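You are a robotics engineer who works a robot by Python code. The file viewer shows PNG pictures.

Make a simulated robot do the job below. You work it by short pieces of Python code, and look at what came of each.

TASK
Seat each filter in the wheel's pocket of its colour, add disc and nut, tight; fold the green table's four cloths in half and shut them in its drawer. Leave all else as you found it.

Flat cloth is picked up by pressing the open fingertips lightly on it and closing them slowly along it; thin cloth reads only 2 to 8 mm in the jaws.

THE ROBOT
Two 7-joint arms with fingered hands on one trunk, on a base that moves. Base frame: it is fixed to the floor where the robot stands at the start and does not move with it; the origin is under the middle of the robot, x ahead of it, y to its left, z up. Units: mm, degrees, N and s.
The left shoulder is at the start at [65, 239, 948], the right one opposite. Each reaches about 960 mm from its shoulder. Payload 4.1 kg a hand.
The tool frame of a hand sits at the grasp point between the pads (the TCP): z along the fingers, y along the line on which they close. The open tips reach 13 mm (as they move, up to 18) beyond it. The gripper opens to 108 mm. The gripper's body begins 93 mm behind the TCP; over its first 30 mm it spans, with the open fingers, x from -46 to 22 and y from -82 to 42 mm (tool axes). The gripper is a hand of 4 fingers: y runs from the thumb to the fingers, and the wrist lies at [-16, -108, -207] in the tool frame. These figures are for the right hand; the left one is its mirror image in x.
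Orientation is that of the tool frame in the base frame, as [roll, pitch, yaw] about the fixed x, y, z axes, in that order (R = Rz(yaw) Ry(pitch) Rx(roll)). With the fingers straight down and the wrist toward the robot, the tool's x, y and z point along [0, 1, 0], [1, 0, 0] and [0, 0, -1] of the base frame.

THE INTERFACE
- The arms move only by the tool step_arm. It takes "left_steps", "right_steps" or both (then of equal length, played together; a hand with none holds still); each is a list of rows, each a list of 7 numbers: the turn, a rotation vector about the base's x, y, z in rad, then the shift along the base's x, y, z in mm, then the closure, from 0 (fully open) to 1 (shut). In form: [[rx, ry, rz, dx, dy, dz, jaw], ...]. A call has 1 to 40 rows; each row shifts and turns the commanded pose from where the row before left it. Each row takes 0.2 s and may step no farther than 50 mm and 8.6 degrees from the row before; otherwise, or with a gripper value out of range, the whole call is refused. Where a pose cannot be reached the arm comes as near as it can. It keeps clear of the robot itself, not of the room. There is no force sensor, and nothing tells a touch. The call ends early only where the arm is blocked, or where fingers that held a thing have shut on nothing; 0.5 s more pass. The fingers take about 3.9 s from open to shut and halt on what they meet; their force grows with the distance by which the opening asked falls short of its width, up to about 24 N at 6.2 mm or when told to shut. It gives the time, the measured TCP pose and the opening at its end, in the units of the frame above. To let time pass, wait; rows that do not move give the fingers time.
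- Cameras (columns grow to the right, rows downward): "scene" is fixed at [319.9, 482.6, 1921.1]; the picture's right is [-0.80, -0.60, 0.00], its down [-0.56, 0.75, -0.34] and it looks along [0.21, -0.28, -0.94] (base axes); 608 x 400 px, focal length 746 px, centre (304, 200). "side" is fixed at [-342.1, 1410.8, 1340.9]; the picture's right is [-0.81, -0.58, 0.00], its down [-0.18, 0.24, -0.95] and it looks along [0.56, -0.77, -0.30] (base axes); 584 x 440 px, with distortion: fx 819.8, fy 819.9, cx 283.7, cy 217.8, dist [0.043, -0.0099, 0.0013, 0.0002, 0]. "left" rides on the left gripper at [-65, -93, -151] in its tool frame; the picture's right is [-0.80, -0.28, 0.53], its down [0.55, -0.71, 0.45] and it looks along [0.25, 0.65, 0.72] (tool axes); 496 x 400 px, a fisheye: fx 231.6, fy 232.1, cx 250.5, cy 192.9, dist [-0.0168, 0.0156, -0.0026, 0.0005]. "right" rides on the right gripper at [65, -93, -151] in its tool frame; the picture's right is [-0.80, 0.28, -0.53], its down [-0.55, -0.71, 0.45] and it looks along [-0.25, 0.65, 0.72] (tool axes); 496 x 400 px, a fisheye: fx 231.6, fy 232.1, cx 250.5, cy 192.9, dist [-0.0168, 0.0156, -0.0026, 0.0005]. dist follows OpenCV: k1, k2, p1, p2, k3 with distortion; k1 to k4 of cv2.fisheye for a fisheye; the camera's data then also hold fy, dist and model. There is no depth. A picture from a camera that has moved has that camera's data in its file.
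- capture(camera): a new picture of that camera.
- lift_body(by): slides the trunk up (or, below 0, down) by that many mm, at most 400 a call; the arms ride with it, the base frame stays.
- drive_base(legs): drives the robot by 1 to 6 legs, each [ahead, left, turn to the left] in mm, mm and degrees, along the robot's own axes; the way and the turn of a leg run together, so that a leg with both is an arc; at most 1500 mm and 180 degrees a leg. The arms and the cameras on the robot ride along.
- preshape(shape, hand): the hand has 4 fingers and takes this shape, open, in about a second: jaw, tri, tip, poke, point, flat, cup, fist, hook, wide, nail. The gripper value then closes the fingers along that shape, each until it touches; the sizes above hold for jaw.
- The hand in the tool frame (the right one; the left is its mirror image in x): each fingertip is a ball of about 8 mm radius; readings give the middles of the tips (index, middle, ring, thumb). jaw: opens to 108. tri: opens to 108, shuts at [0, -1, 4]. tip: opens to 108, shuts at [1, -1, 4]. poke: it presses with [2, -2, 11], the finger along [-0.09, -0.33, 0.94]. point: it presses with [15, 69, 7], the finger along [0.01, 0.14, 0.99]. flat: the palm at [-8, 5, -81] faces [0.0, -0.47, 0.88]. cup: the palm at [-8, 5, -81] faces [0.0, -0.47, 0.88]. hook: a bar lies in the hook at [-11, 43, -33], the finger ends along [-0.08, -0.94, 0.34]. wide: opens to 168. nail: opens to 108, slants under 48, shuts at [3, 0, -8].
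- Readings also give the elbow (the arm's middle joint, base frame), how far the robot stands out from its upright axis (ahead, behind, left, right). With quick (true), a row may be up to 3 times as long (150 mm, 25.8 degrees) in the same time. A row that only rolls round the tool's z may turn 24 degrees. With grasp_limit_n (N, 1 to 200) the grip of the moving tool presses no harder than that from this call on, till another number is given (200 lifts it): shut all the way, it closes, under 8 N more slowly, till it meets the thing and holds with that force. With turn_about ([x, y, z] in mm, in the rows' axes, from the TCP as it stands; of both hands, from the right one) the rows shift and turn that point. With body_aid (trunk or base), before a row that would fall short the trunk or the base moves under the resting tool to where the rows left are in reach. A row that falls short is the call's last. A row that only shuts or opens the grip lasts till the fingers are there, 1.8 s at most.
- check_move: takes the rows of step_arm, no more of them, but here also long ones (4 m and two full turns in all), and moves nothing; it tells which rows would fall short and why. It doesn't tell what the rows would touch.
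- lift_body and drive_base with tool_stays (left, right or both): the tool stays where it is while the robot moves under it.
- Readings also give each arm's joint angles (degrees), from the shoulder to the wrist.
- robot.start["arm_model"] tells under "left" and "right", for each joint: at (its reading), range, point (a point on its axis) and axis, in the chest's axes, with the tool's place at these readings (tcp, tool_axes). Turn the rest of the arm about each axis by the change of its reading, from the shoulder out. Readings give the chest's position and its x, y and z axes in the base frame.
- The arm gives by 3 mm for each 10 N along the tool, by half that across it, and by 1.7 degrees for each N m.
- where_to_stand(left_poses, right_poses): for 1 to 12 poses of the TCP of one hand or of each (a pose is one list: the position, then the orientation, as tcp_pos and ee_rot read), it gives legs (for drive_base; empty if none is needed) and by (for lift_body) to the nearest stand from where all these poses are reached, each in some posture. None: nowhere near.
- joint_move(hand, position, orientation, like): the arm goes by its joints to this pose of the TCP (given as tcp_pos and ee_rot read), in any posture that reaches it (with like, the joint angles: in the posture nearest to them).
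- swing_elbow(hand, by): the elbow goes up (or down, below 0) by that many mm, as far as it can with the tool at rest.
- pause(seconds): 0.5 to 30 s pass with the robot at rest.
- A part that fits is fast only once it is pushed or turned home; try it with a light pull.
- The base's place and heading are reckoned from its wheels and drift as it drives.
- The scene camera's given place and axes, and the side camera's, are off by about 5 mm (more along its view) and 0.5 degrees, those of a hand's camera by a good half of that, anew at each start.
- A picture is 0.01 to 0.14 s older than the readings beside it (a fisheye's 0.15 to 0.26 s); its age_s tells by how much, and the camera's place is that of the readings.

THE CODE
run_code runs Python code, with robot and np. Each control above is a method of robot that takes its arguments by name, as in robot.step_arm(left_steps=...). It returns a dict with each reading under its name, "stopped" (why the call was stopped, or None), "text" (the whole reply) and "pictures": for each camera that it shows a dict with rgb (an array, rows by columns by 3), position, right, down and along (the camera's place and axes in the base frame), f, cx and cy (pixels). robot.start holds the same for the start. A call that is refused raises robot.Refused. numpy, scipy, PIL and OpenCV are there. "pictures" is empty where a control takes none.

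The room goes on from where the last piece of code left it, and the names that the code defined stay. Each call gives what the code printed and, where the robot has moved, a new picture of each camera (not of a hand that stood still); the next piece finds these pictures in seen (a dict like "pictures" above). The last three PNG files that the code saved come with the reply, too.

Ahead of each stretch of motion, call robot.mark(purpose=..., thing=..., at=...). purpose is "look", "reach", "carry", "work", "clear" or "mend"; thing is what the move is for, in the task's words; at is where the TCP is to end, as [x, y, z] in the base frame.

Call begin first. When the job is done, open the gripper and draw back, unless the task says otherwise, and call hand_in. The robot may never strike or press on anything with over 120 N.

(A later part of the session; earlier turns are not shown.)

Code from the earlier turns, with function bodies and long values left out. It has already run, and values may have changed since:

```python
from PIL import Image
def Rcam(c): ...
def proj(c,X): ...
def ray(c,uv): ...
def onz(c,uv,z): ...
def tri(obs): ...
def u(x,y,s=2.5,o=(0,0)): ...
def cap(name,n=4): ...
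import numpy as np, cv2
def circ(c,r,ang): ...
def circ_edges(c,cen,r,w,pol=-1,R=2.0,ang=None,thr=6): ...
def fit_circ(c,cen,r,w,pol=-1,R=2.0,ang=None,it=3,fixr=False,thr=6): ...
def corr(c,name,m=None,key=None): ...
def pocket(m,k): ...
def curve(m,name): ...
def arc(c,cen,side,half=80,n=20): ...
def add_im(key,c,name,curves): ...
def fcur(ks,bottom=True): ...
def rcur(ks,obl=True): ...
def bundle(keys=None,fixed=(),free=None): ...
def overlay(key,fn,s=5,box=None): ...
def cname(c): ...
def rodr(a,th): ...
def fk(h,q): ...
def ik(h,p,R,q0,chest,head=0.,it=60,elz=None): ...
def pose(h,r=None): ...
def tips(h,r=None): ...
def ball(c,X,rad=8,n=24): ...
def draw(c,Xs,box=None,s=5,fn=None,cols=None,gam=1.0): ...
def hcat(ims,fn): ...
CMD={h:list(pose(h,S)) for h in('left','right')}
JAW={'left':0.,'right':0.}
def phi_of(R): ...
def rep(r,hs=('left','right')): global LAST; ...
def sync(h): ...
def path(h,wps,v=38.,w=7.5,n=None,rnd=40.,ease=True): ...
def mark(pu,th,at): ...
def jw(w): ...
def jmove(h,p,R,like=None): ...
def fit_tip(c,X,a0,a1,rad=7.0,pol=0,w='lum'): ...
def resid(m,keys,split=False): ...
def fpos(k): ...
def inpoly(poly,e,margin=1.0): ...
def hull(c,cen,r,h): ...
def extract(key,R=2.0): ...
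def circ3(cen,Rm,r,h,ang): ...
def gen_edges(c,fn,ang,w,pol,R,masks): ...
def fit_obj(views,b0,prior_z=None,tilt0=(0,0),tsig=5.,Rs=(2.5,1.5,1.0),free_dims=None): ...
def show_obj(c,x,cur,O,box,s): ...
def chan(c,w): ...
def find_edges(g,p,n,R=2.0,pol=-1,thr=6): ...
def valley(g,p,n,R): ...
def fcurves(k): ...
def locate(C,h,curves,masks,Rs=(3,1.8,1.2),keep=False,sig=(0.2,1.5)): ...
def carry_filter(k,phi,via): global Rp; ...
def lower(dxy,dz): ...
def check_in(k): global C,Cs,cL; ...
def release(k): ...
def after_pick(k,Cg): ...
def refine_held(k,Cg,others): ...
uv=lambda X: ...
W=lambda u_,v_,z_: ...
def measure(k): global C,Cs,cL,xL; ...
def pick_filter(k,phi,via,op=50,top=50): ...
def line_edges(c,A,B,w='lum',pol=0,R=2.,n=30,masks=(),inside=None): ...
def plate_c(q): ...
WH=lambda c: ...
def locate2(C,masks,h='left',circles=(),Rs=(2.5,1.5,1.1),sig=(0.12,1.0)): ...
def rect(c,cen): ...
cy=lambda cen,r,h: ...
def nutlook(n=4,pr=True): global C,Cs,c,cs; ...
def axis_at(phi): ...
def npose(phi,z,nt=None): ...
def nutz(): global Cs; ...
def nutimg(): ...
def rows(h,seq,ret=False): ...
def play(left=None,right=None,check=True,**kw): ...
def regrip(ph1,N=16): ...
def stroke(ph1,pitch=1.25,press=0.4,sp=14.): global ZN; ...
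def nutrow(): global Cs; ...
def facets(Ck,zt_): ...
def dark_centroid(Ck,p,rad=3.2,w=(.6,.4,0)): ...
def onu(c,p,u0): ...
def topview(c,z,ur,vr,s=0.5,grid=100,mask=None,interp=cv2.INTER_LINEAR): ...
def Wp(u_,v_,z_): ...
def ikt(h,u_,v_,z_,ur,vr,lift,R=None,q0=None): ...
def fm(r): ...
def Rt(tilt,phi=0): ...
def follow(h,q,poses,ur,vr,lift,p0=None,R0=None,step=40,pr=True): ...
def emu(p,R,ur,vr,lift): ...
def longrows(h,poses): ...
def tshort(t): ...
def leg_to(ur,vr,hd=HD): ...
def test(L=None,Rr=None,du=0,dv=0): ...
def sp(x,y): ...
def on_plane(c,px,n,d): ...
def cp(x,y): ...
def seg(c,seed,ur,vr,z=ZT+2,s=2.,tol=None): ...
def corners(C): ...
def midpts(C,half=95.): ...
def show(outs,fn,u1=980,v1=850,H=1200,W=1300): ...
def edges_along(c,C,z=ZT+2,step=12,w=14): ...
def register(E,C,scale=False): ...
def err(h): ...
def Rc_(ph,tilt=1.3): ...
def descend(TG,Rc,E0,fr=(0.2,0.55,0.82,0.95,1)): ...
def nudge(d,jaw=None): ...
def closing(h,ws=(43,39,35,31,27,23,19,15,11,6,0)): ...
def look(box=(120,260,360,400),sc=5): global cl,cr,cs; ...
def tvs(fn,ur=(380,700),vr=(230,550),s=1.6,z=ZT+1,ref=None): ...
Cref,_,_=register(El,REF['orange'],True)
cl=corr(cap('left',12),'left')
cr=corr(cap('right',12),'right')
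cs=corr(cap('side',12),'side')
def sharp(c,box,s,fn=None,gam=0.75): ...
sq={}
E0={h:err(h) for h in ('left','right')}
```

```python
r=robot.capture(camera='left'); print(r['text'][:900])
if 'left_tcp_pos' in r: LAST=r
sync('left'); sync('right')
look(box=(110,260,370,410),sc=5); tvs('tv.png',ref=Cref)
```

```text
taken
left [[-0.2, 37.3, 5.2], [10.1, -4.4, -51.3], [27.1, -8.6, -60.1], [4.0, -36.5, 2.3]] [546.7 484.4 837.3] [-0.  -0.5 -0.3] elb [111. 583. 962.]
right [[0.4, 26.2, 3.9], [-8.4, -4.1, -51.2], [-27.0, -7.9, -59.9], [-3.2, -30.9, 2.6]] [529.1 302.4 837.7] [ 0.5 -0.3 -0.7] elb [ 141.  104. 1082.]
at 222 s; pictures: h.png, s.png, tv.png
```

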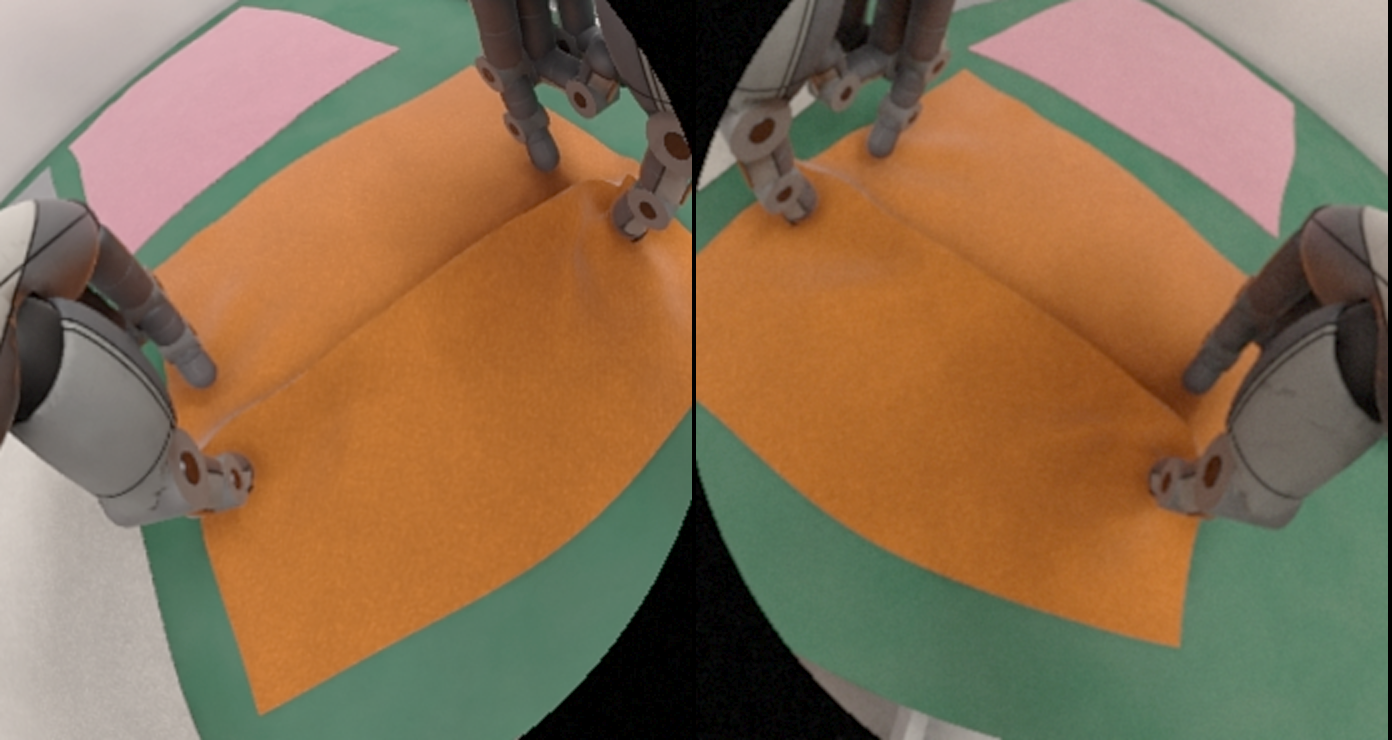

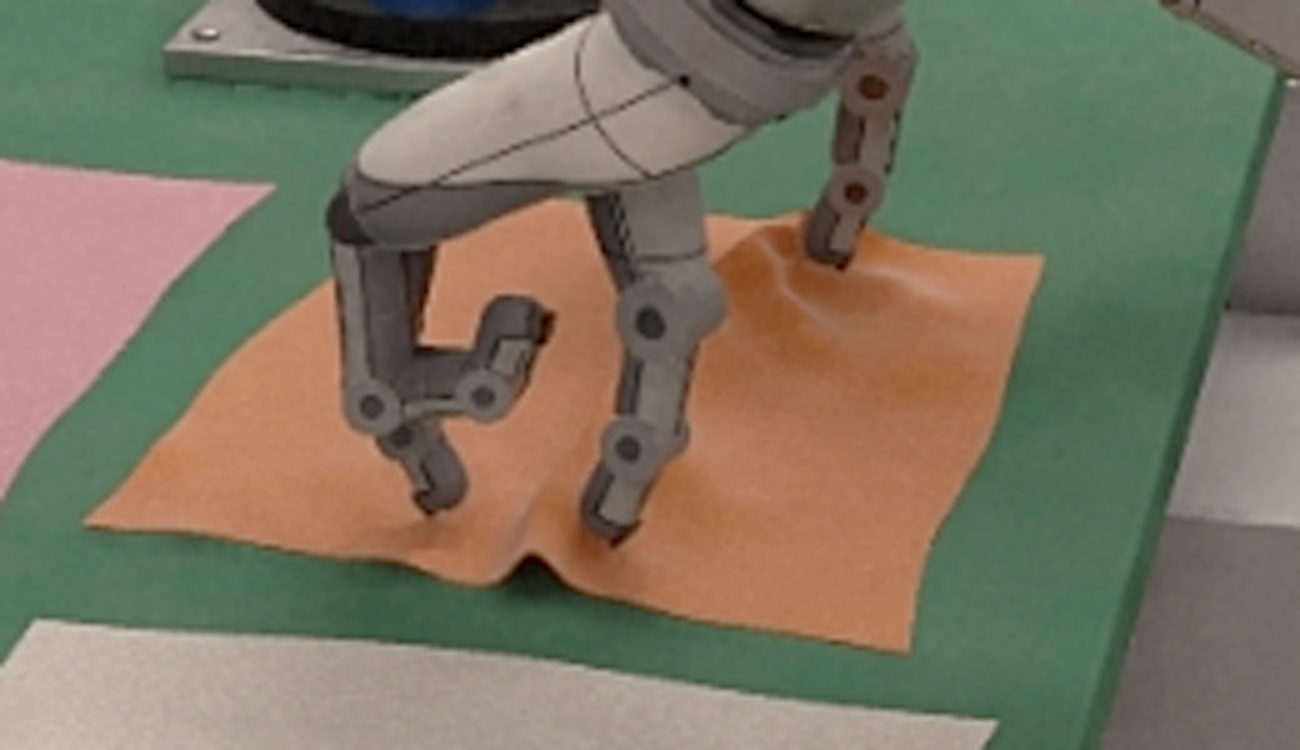

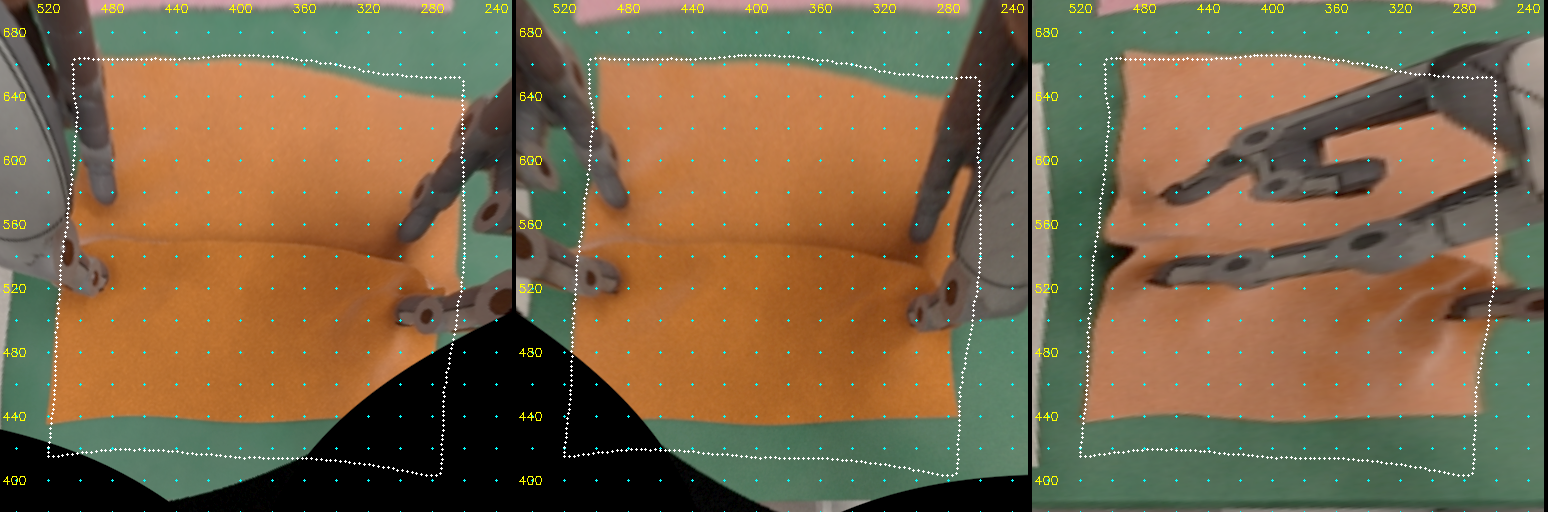

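```python
mark('work','orange cloth',Wp(546,484,833))
JAW['left']=JAW['right']=jw(30); sq={}
for h in ('left','right'):
    p=CMD[h][0].copy(); p[2]=832.8; R=CMD[h][1]
    sq[h]=[(p,R,jw(30)),(p,R,1.0),(p,R,1.0)]
play(**sq,check=False,grasp_limit_n=5)
E0={h:np.zeros(3) for h in sq}
look(box=(110,260,370,410),sc=5); tvs('tv.png',ref=Cref)
```

```text
left t 224.3 p [302.9 664.  834.3] err [-0.6 -0.4  1.5] rerr [0. 0. 0.] phi 19.8 w 0.0 el [-135.0, 577.0, 961.0] q [63.8, 19.0, -27.2, 54.7, 28.6, -71.0, 24.3]
right t 224.3 p [360.5 490.5 833.9] err [-0.7 -0.4  1.1] rerr [0. 0. 0.] phi 19.9 w 2.0 el [86.0, 153.0, 1079.0] q [85.6, 15.8, -66.6, 29.5, -121.0, 58.5, -139.5]
left [[-1.9, 7.3, 5.1], [8.8, -4.2, -59.0], [26.3, -7.0, -66.4], [-0.8, -8.9, 4.4]] [546.  484.3 834.3] [-0.6 -0.4  1.5] elb [110. 582. 961.]
right [[2.5, 0.1, 3.1], [-8.3, -4.5, -59.1], [-26.8, -6.2, -67.0], [-0.4, -15.9, 3.1]] [528.3 302.4 833.9] [-0.7 -0.4  1.1] elb [ 141.  105. 1079.]
at 224 s; pictures: scene, right, left, side, h.png, s.png, tv.png
```

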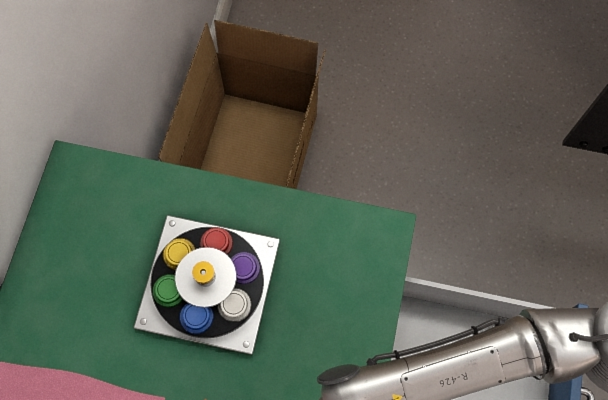

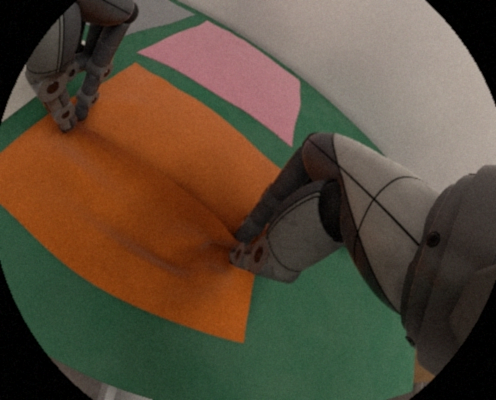

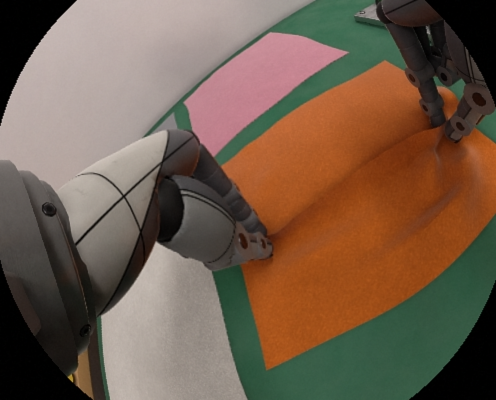

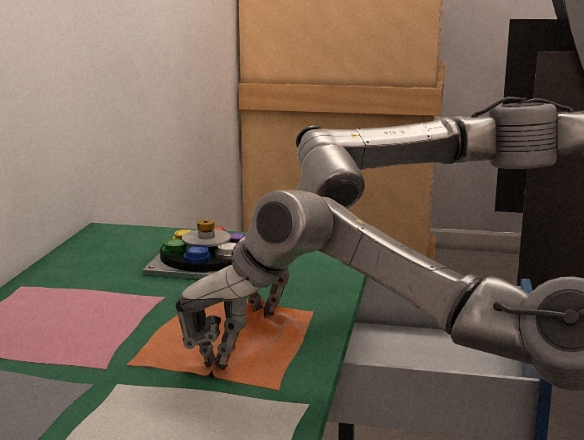

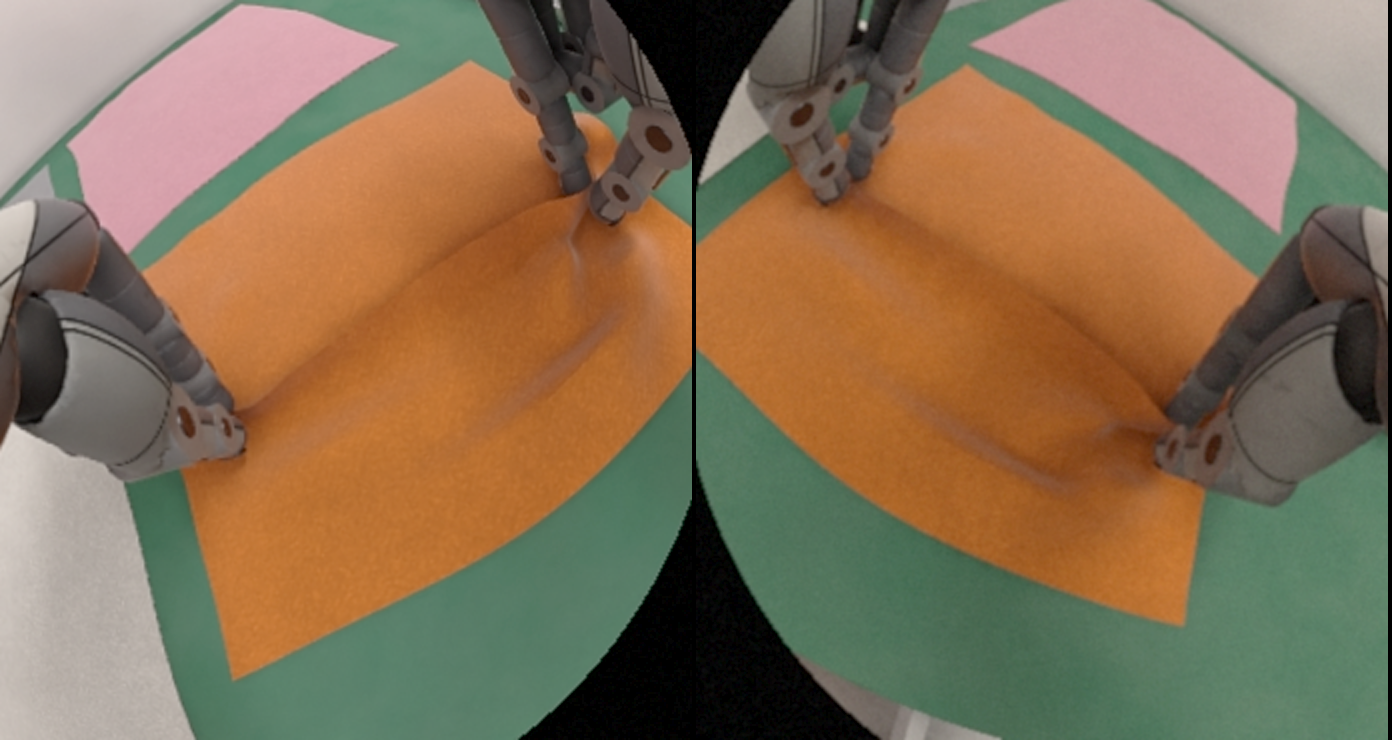

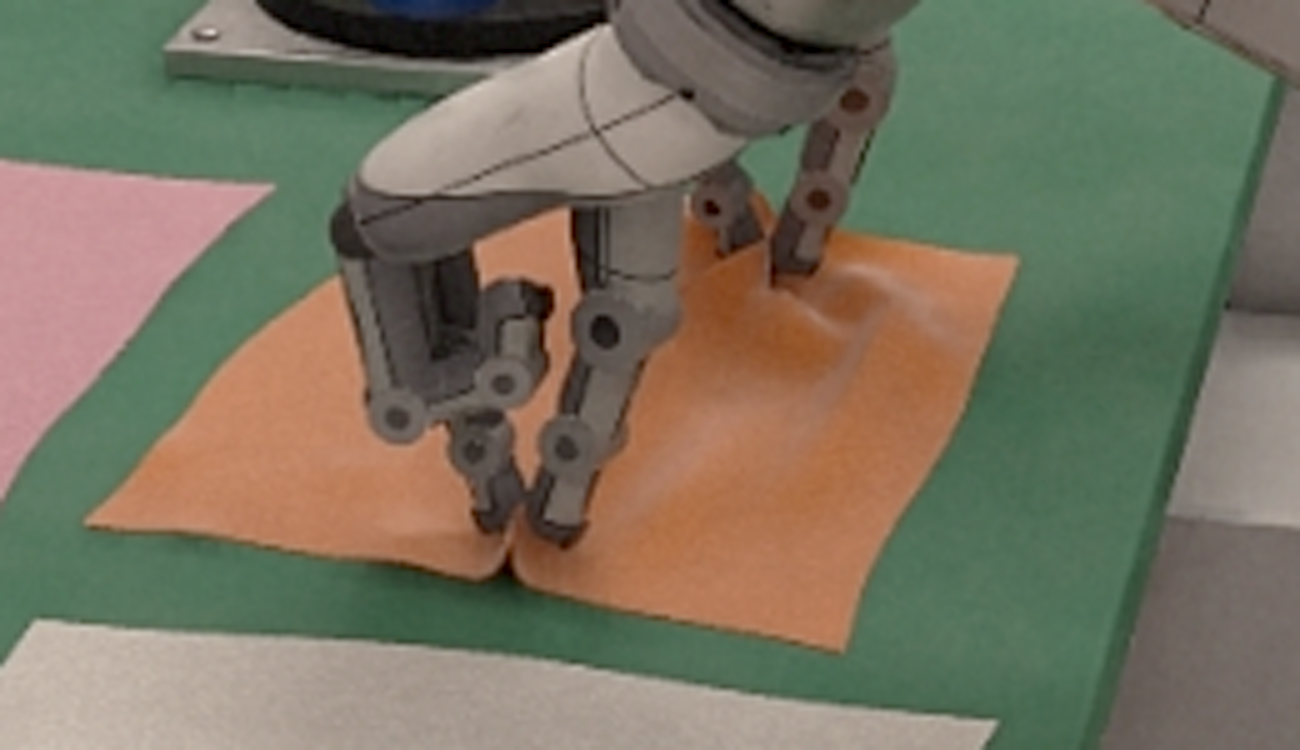

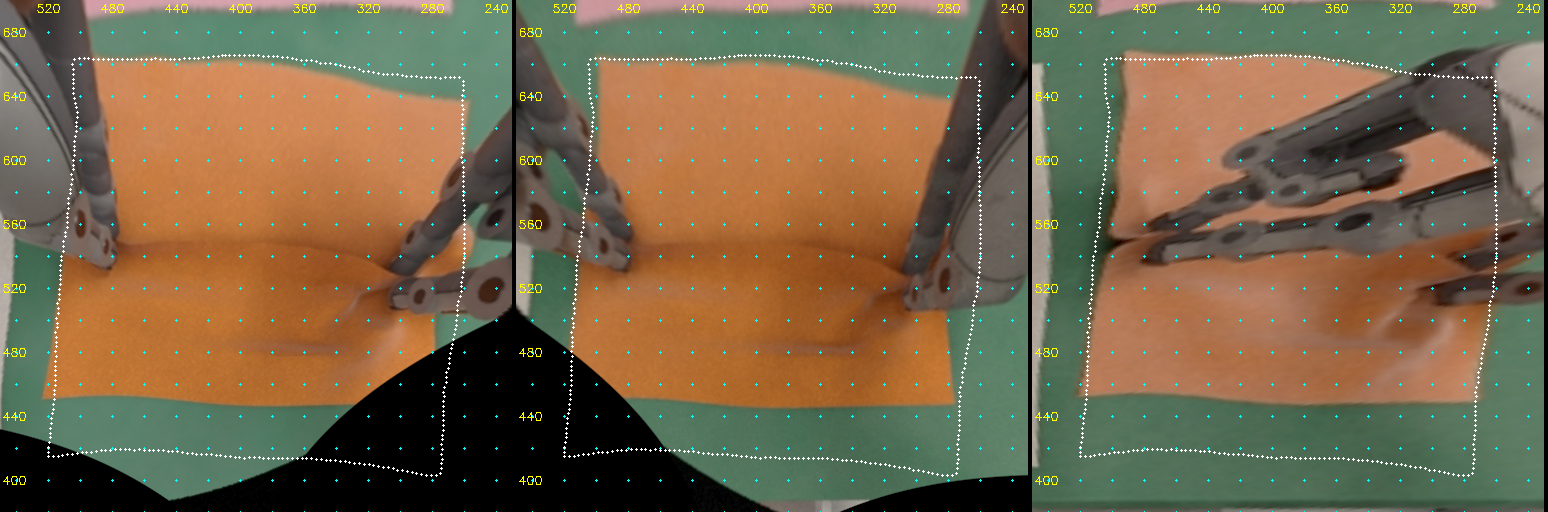

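```python
sq={h:[(CMD[h][0]+np.array([0,0,d]),CMD[h][1],1.0) for d in np.cumsum([4,6,8,8,6])] for h in ('left','right')}
play(**sq,check=False)
if LAST['stopped']: sync('left'); sync('right')
look(box=(110,240,370,410),sc=5)
```

```text
left t 226.0 p [303.2 664.6 864.5] err [-0.3  0.2 -0.3] rerr [0. 0. 0.] phi 19.8 w 0.0 el [-131.0, 581.0, 974.0] q [65.6, 19.8, -26.3, 56.3, 29.2, -74.1, 24.2]
right t 226.0 p [361.8 490.5 864.2] err [ 0.6 -0.4 -0.6] rerr [ 0.03 -0.09 -0.  ] phi 19.9 w 2.4 el [89.0, 149.0, 1096.0] q [87.7, 17.2, -66.4, 31.1, -119.9, 60.9, -139.6]
left [[-1.9, 7.3, 5.1], [8.9, -2.6, -61.1], [27.1, -5.6, -70.2], [-1.0, -9.0, 3.6]] [546.5 484.7 864.5] [-0.3  0.2 -0.3] elb [116. 584. 974.]
right [[2.5, 0.1, 3.1], [-9.7, -2.7, -61.6], [-26.9, -5.1, -69.8], [0.1, -15.1, 3.9]] [529.5 301.8 864.2] [ 0.6 -0.4 -0.6] elb [ 142.  100. 1096.]
at 227 s; pictures: scene, right, left, side, h.png, s.png
```

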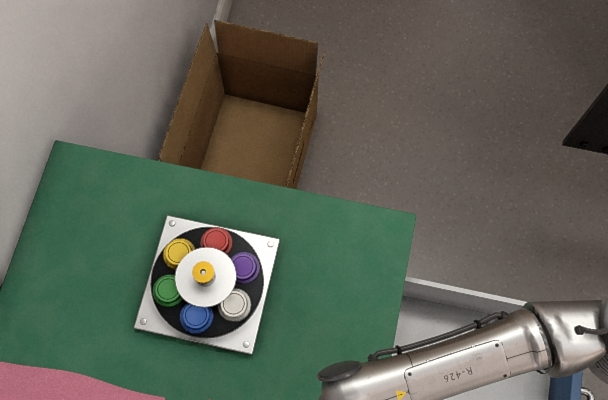

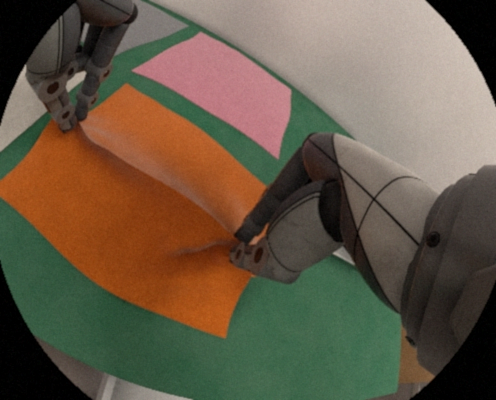

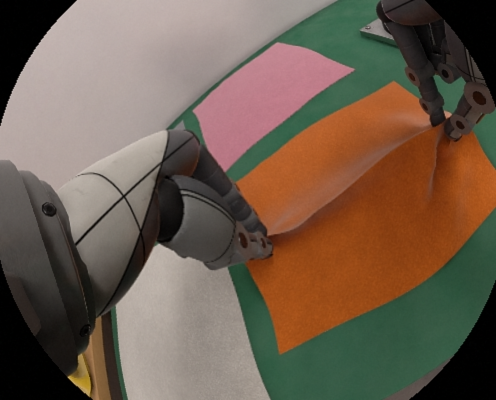

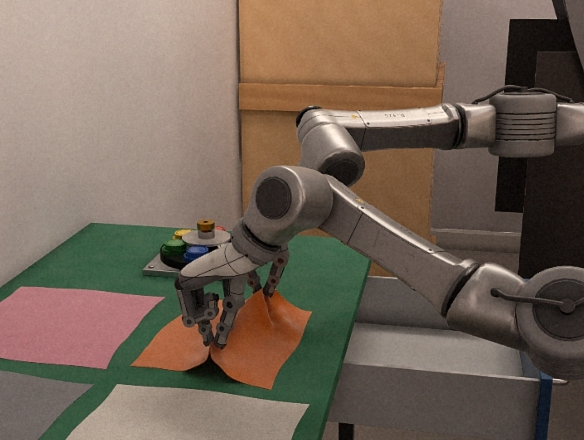

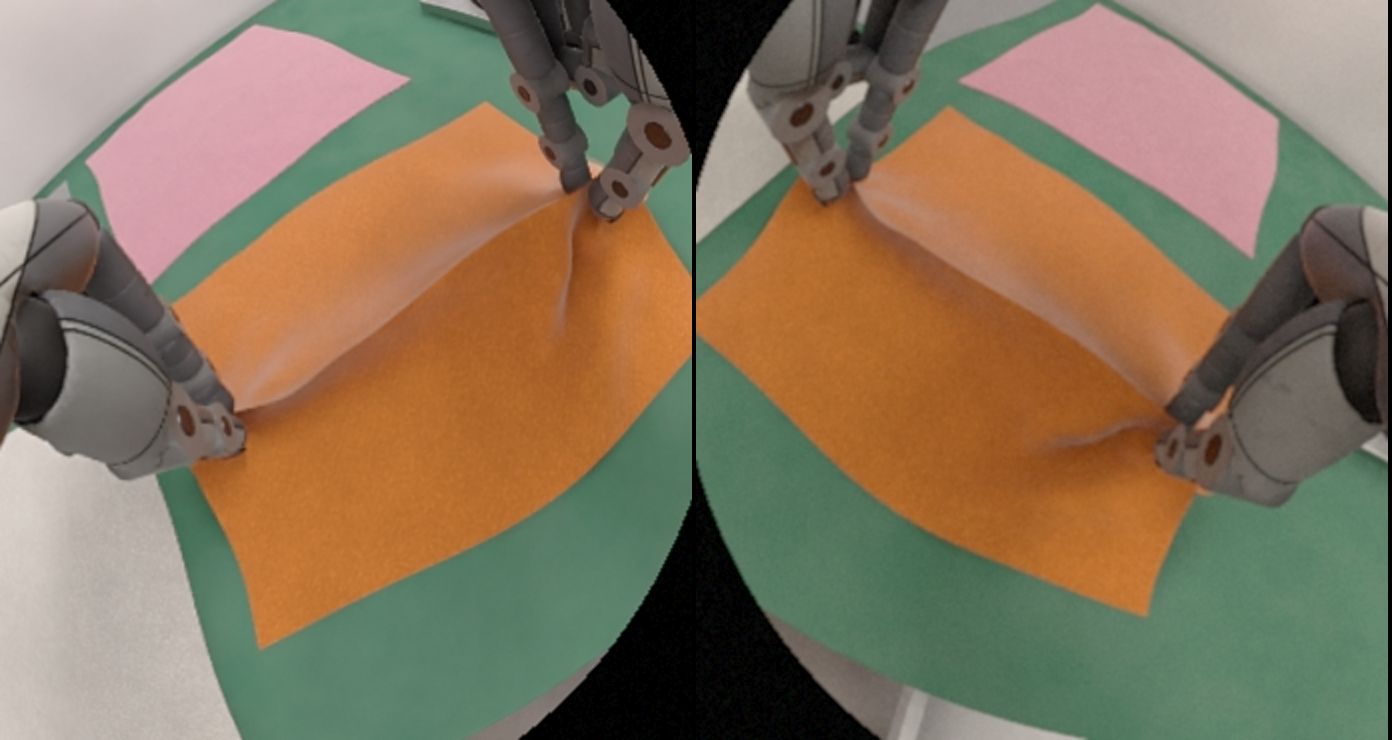

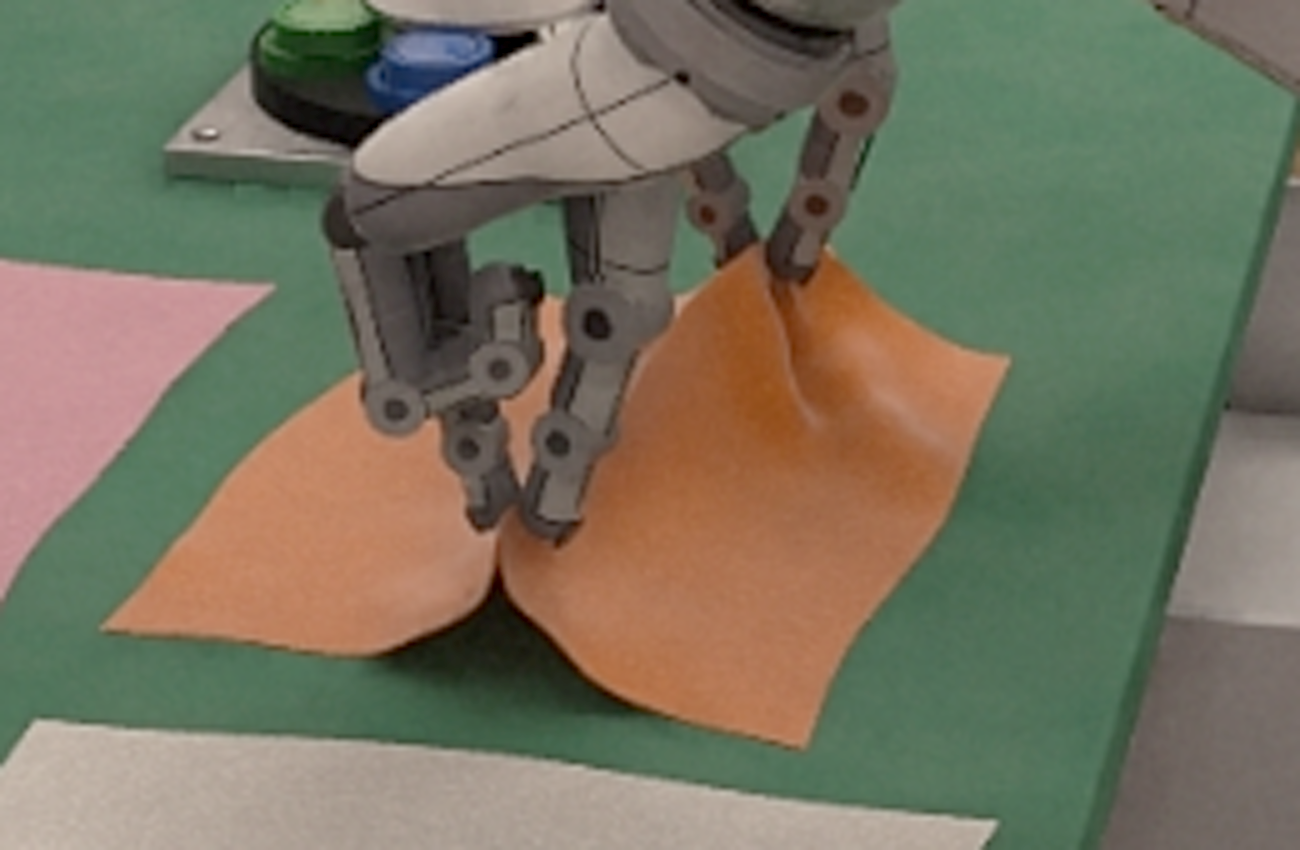

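```python
sq={'left':path('left',[(Wp(535,486,975),Rt(0),None)],v=22),'right':path('right',[(Wp(535,301,975),Rt(0),None)],v=22)}
play(**sq)
if LAST['stopped']: sync('left'); sync('right')
look(box=(110,180,370,410),sc=4)
```

```text
left t 231.9 p [292.5 661.  975.2] err [ 0.3 -0.1  0.2] rerr [-0.02 -0.22 -0.23] phi 23.7 w 0.0 el [-117.0, 585.0, 1026.0] q [72.9, 21.6, -23.3, 59.8, 29.5, -86.2, 27.5]
right t 231.9 p [366.7 490.9 974.9] err [-0.5 -1.1 -0.1] rerr [-0.06 -0.14  0.09] phi 24.0 w 2.6 el [83.0, 154.0, 1154.0] q [95.6, 18.6, -62.8, 26.4, -114.0, 66.3, -151.0]
left [[-1.9, 7.3, 5.1], [8.9, -2.6, -61.1], [27.1, -5.6, -70.2], [-1.0, -9.0, 3.6]] [535.2 485.8 975.2] [ 0.3 -0.1  0.2] elb [ 130.  582. 1026.]
right [[2.5, 0.1, 3.1], [-9.7, -2.7, -61.6], [-26.9, -5.1, -69.8], [0.1, -15.1, 3.9]] [534.2 300.2 974.9] [-0.5 -1.1 -0.1] elb [ 138.  107. 1154.]
at 233 s; pictures: scene, right, left, side, h.png, s.png
```

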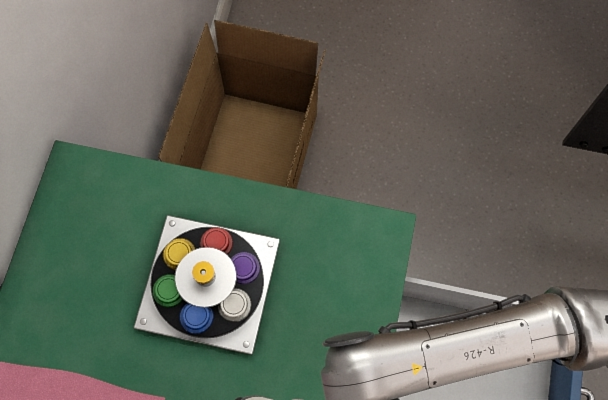

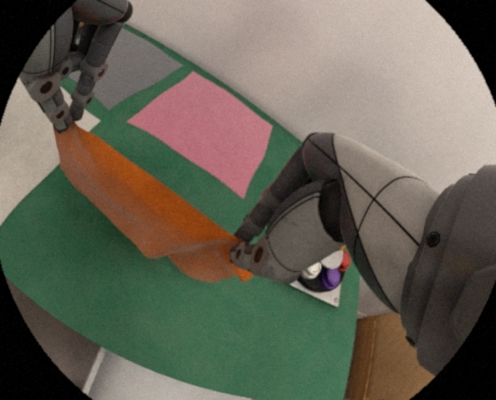

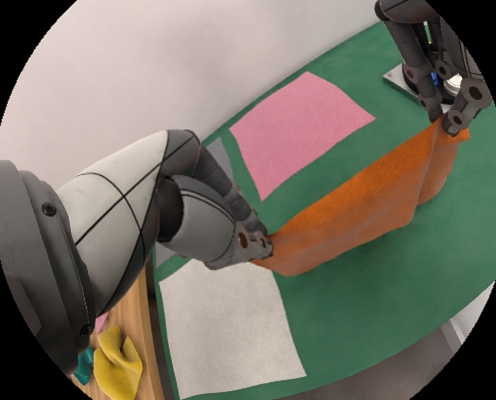

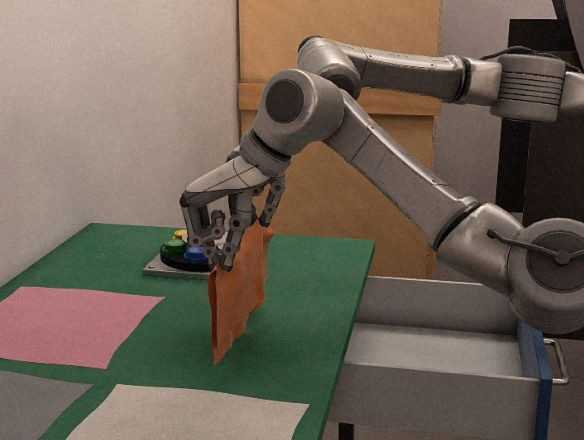

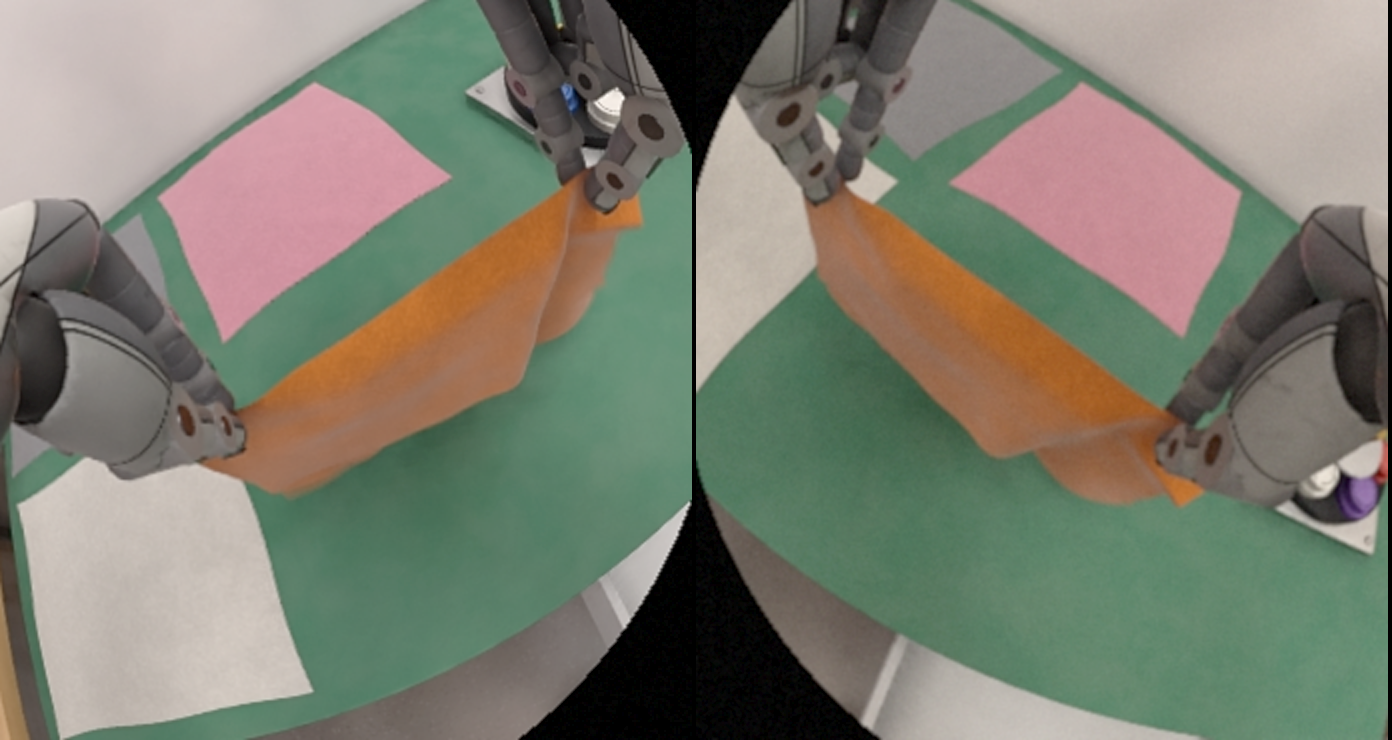

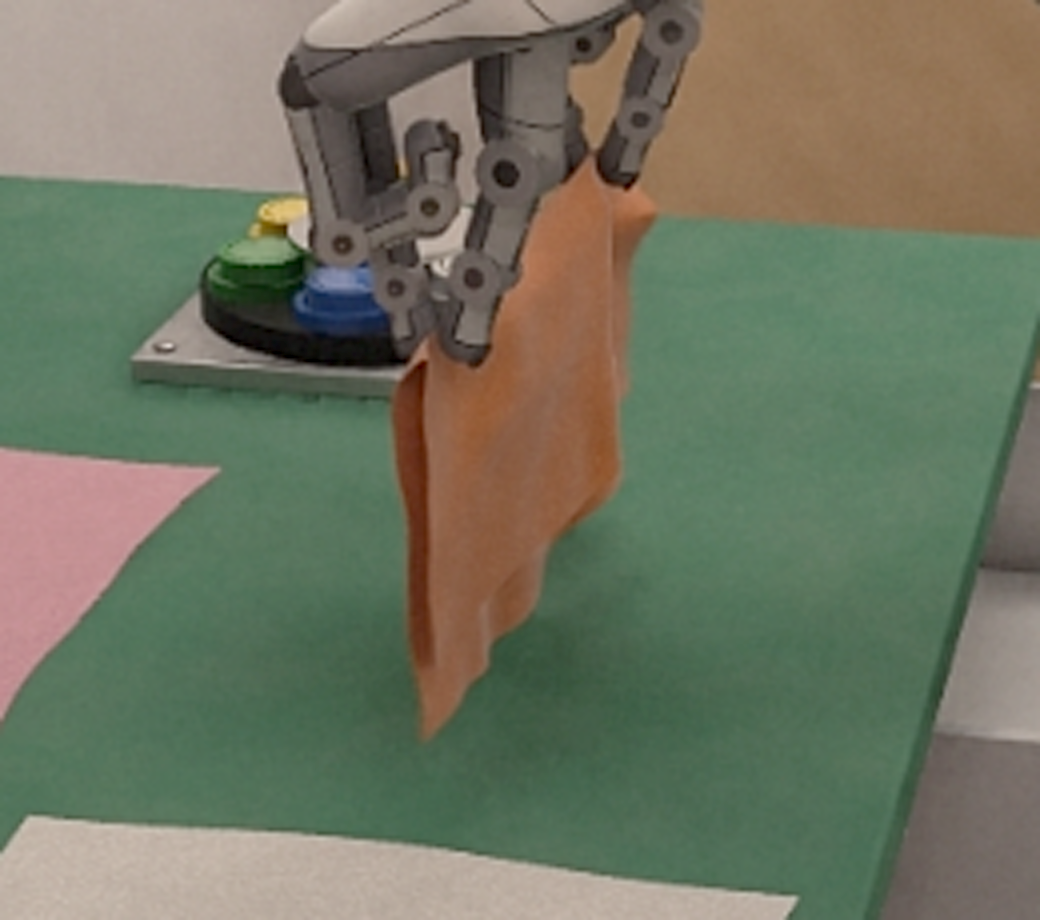

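```python
VL,VR=272.,87.; ZF=688.
mark('carry','orange cloth',Wp(262,VL,ZF+22))
sq={h:path(h,[(Wp(400,v0+(v1-v0)*0.55,972),None,None),(Wp(215,v1,935),None,None),(Wp(158,v1,ZF+152),None,None)],v=32,rnd=60) for h,v0,v1 in (('left',486,VL),('right',301,VR))}
print(len(sq['left']),len(sq['right']))
lay=[(166,132),(170,120),(168,108),(178,97),(198,77),(220,55),(242,35),(258,22),(262,19)]
L=[(p,R) for p,R,j in sq['left']]+[(Wp(a,VL,ZF+4+b),Rt(0)) for a,b in lay]+[(Wp(287,VL,715),Rt(0)),(Wp(285,VL,880),Rt(0))]
Rr=[(p,R) for p,R,j in sq['right']]+[(Wp(a,VR,ZF+4+b),Rt(0)) for a,b in lay]+[(Wp(287,VR,715),Rt(0)),(Wp(285,VR,880),Rt(0))]
print(test(L,Rr))
```

```text
17 17
every row is in reach
at 233 s; pictures: scene, side
```

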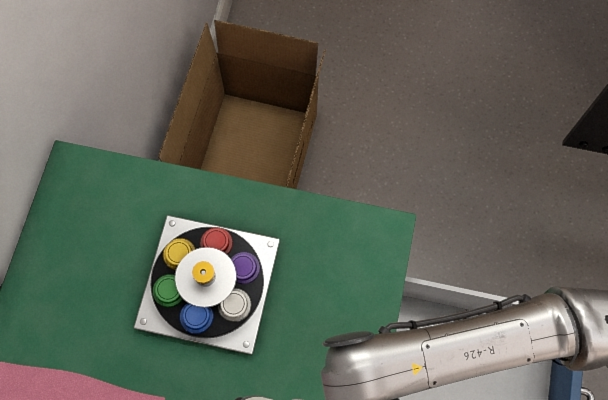

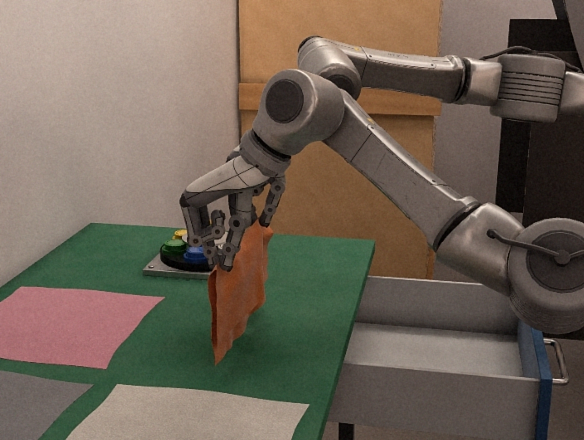

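```python
play(**sq,check=False)
if LAST['stopped']: sync('left'); sync('right')
look(box=(330,230,584,440),sc=5)
cc=corr(cap('scene',3),'scene'); draw(cc,[],box=(380,250,608,400),s=4,fn='c.png',gam=0.8);
```

```text
left t 238.2 p [ 34.4 312.7 840.6] err [0.2 0.  0.6] rerr [ 0.12 -0.05 -0.23] phi 23.7 w 0.0 el [-136.0, 620.0, 1043.0] q [77.1, 30.7, -83.0, 133.9, 41.8, -103.4, 115.0]
right t 238.2 p [109.8 142.6 839.7] err [ 0.6 -1.  -0.3] rerr [ 0.08  0.03 -0.01] phi 23.9 w 2.6 el [76.0, -237.0, 1116.0] q [66.9, 75.1, -65.7, 134.0, -127.4, 76.1, -100.2]
left [[-1.9, 7.3, 5.1], [8.9, -2.6, -61.1], [27.1, -5.6, -70.2], [-1.0, -9.0, 3.6]] [158.2 271.9 840.6] [0.2 0.  0.6] elb [ 127.  622. 1043.]
right [[2.5, 0.1, 3.1], [-9.7, -2.7, -61.6], [-26.9, -5.1, -69.8], [0.1, -15.1, 3.9]] [158.2  85.9 839.7] [ 0.6 -1.  -0.3] elb [ -27. -247. 1116.]
at 241 s; pictures: scene, right, left, side, h.png, s.png, c.png
```

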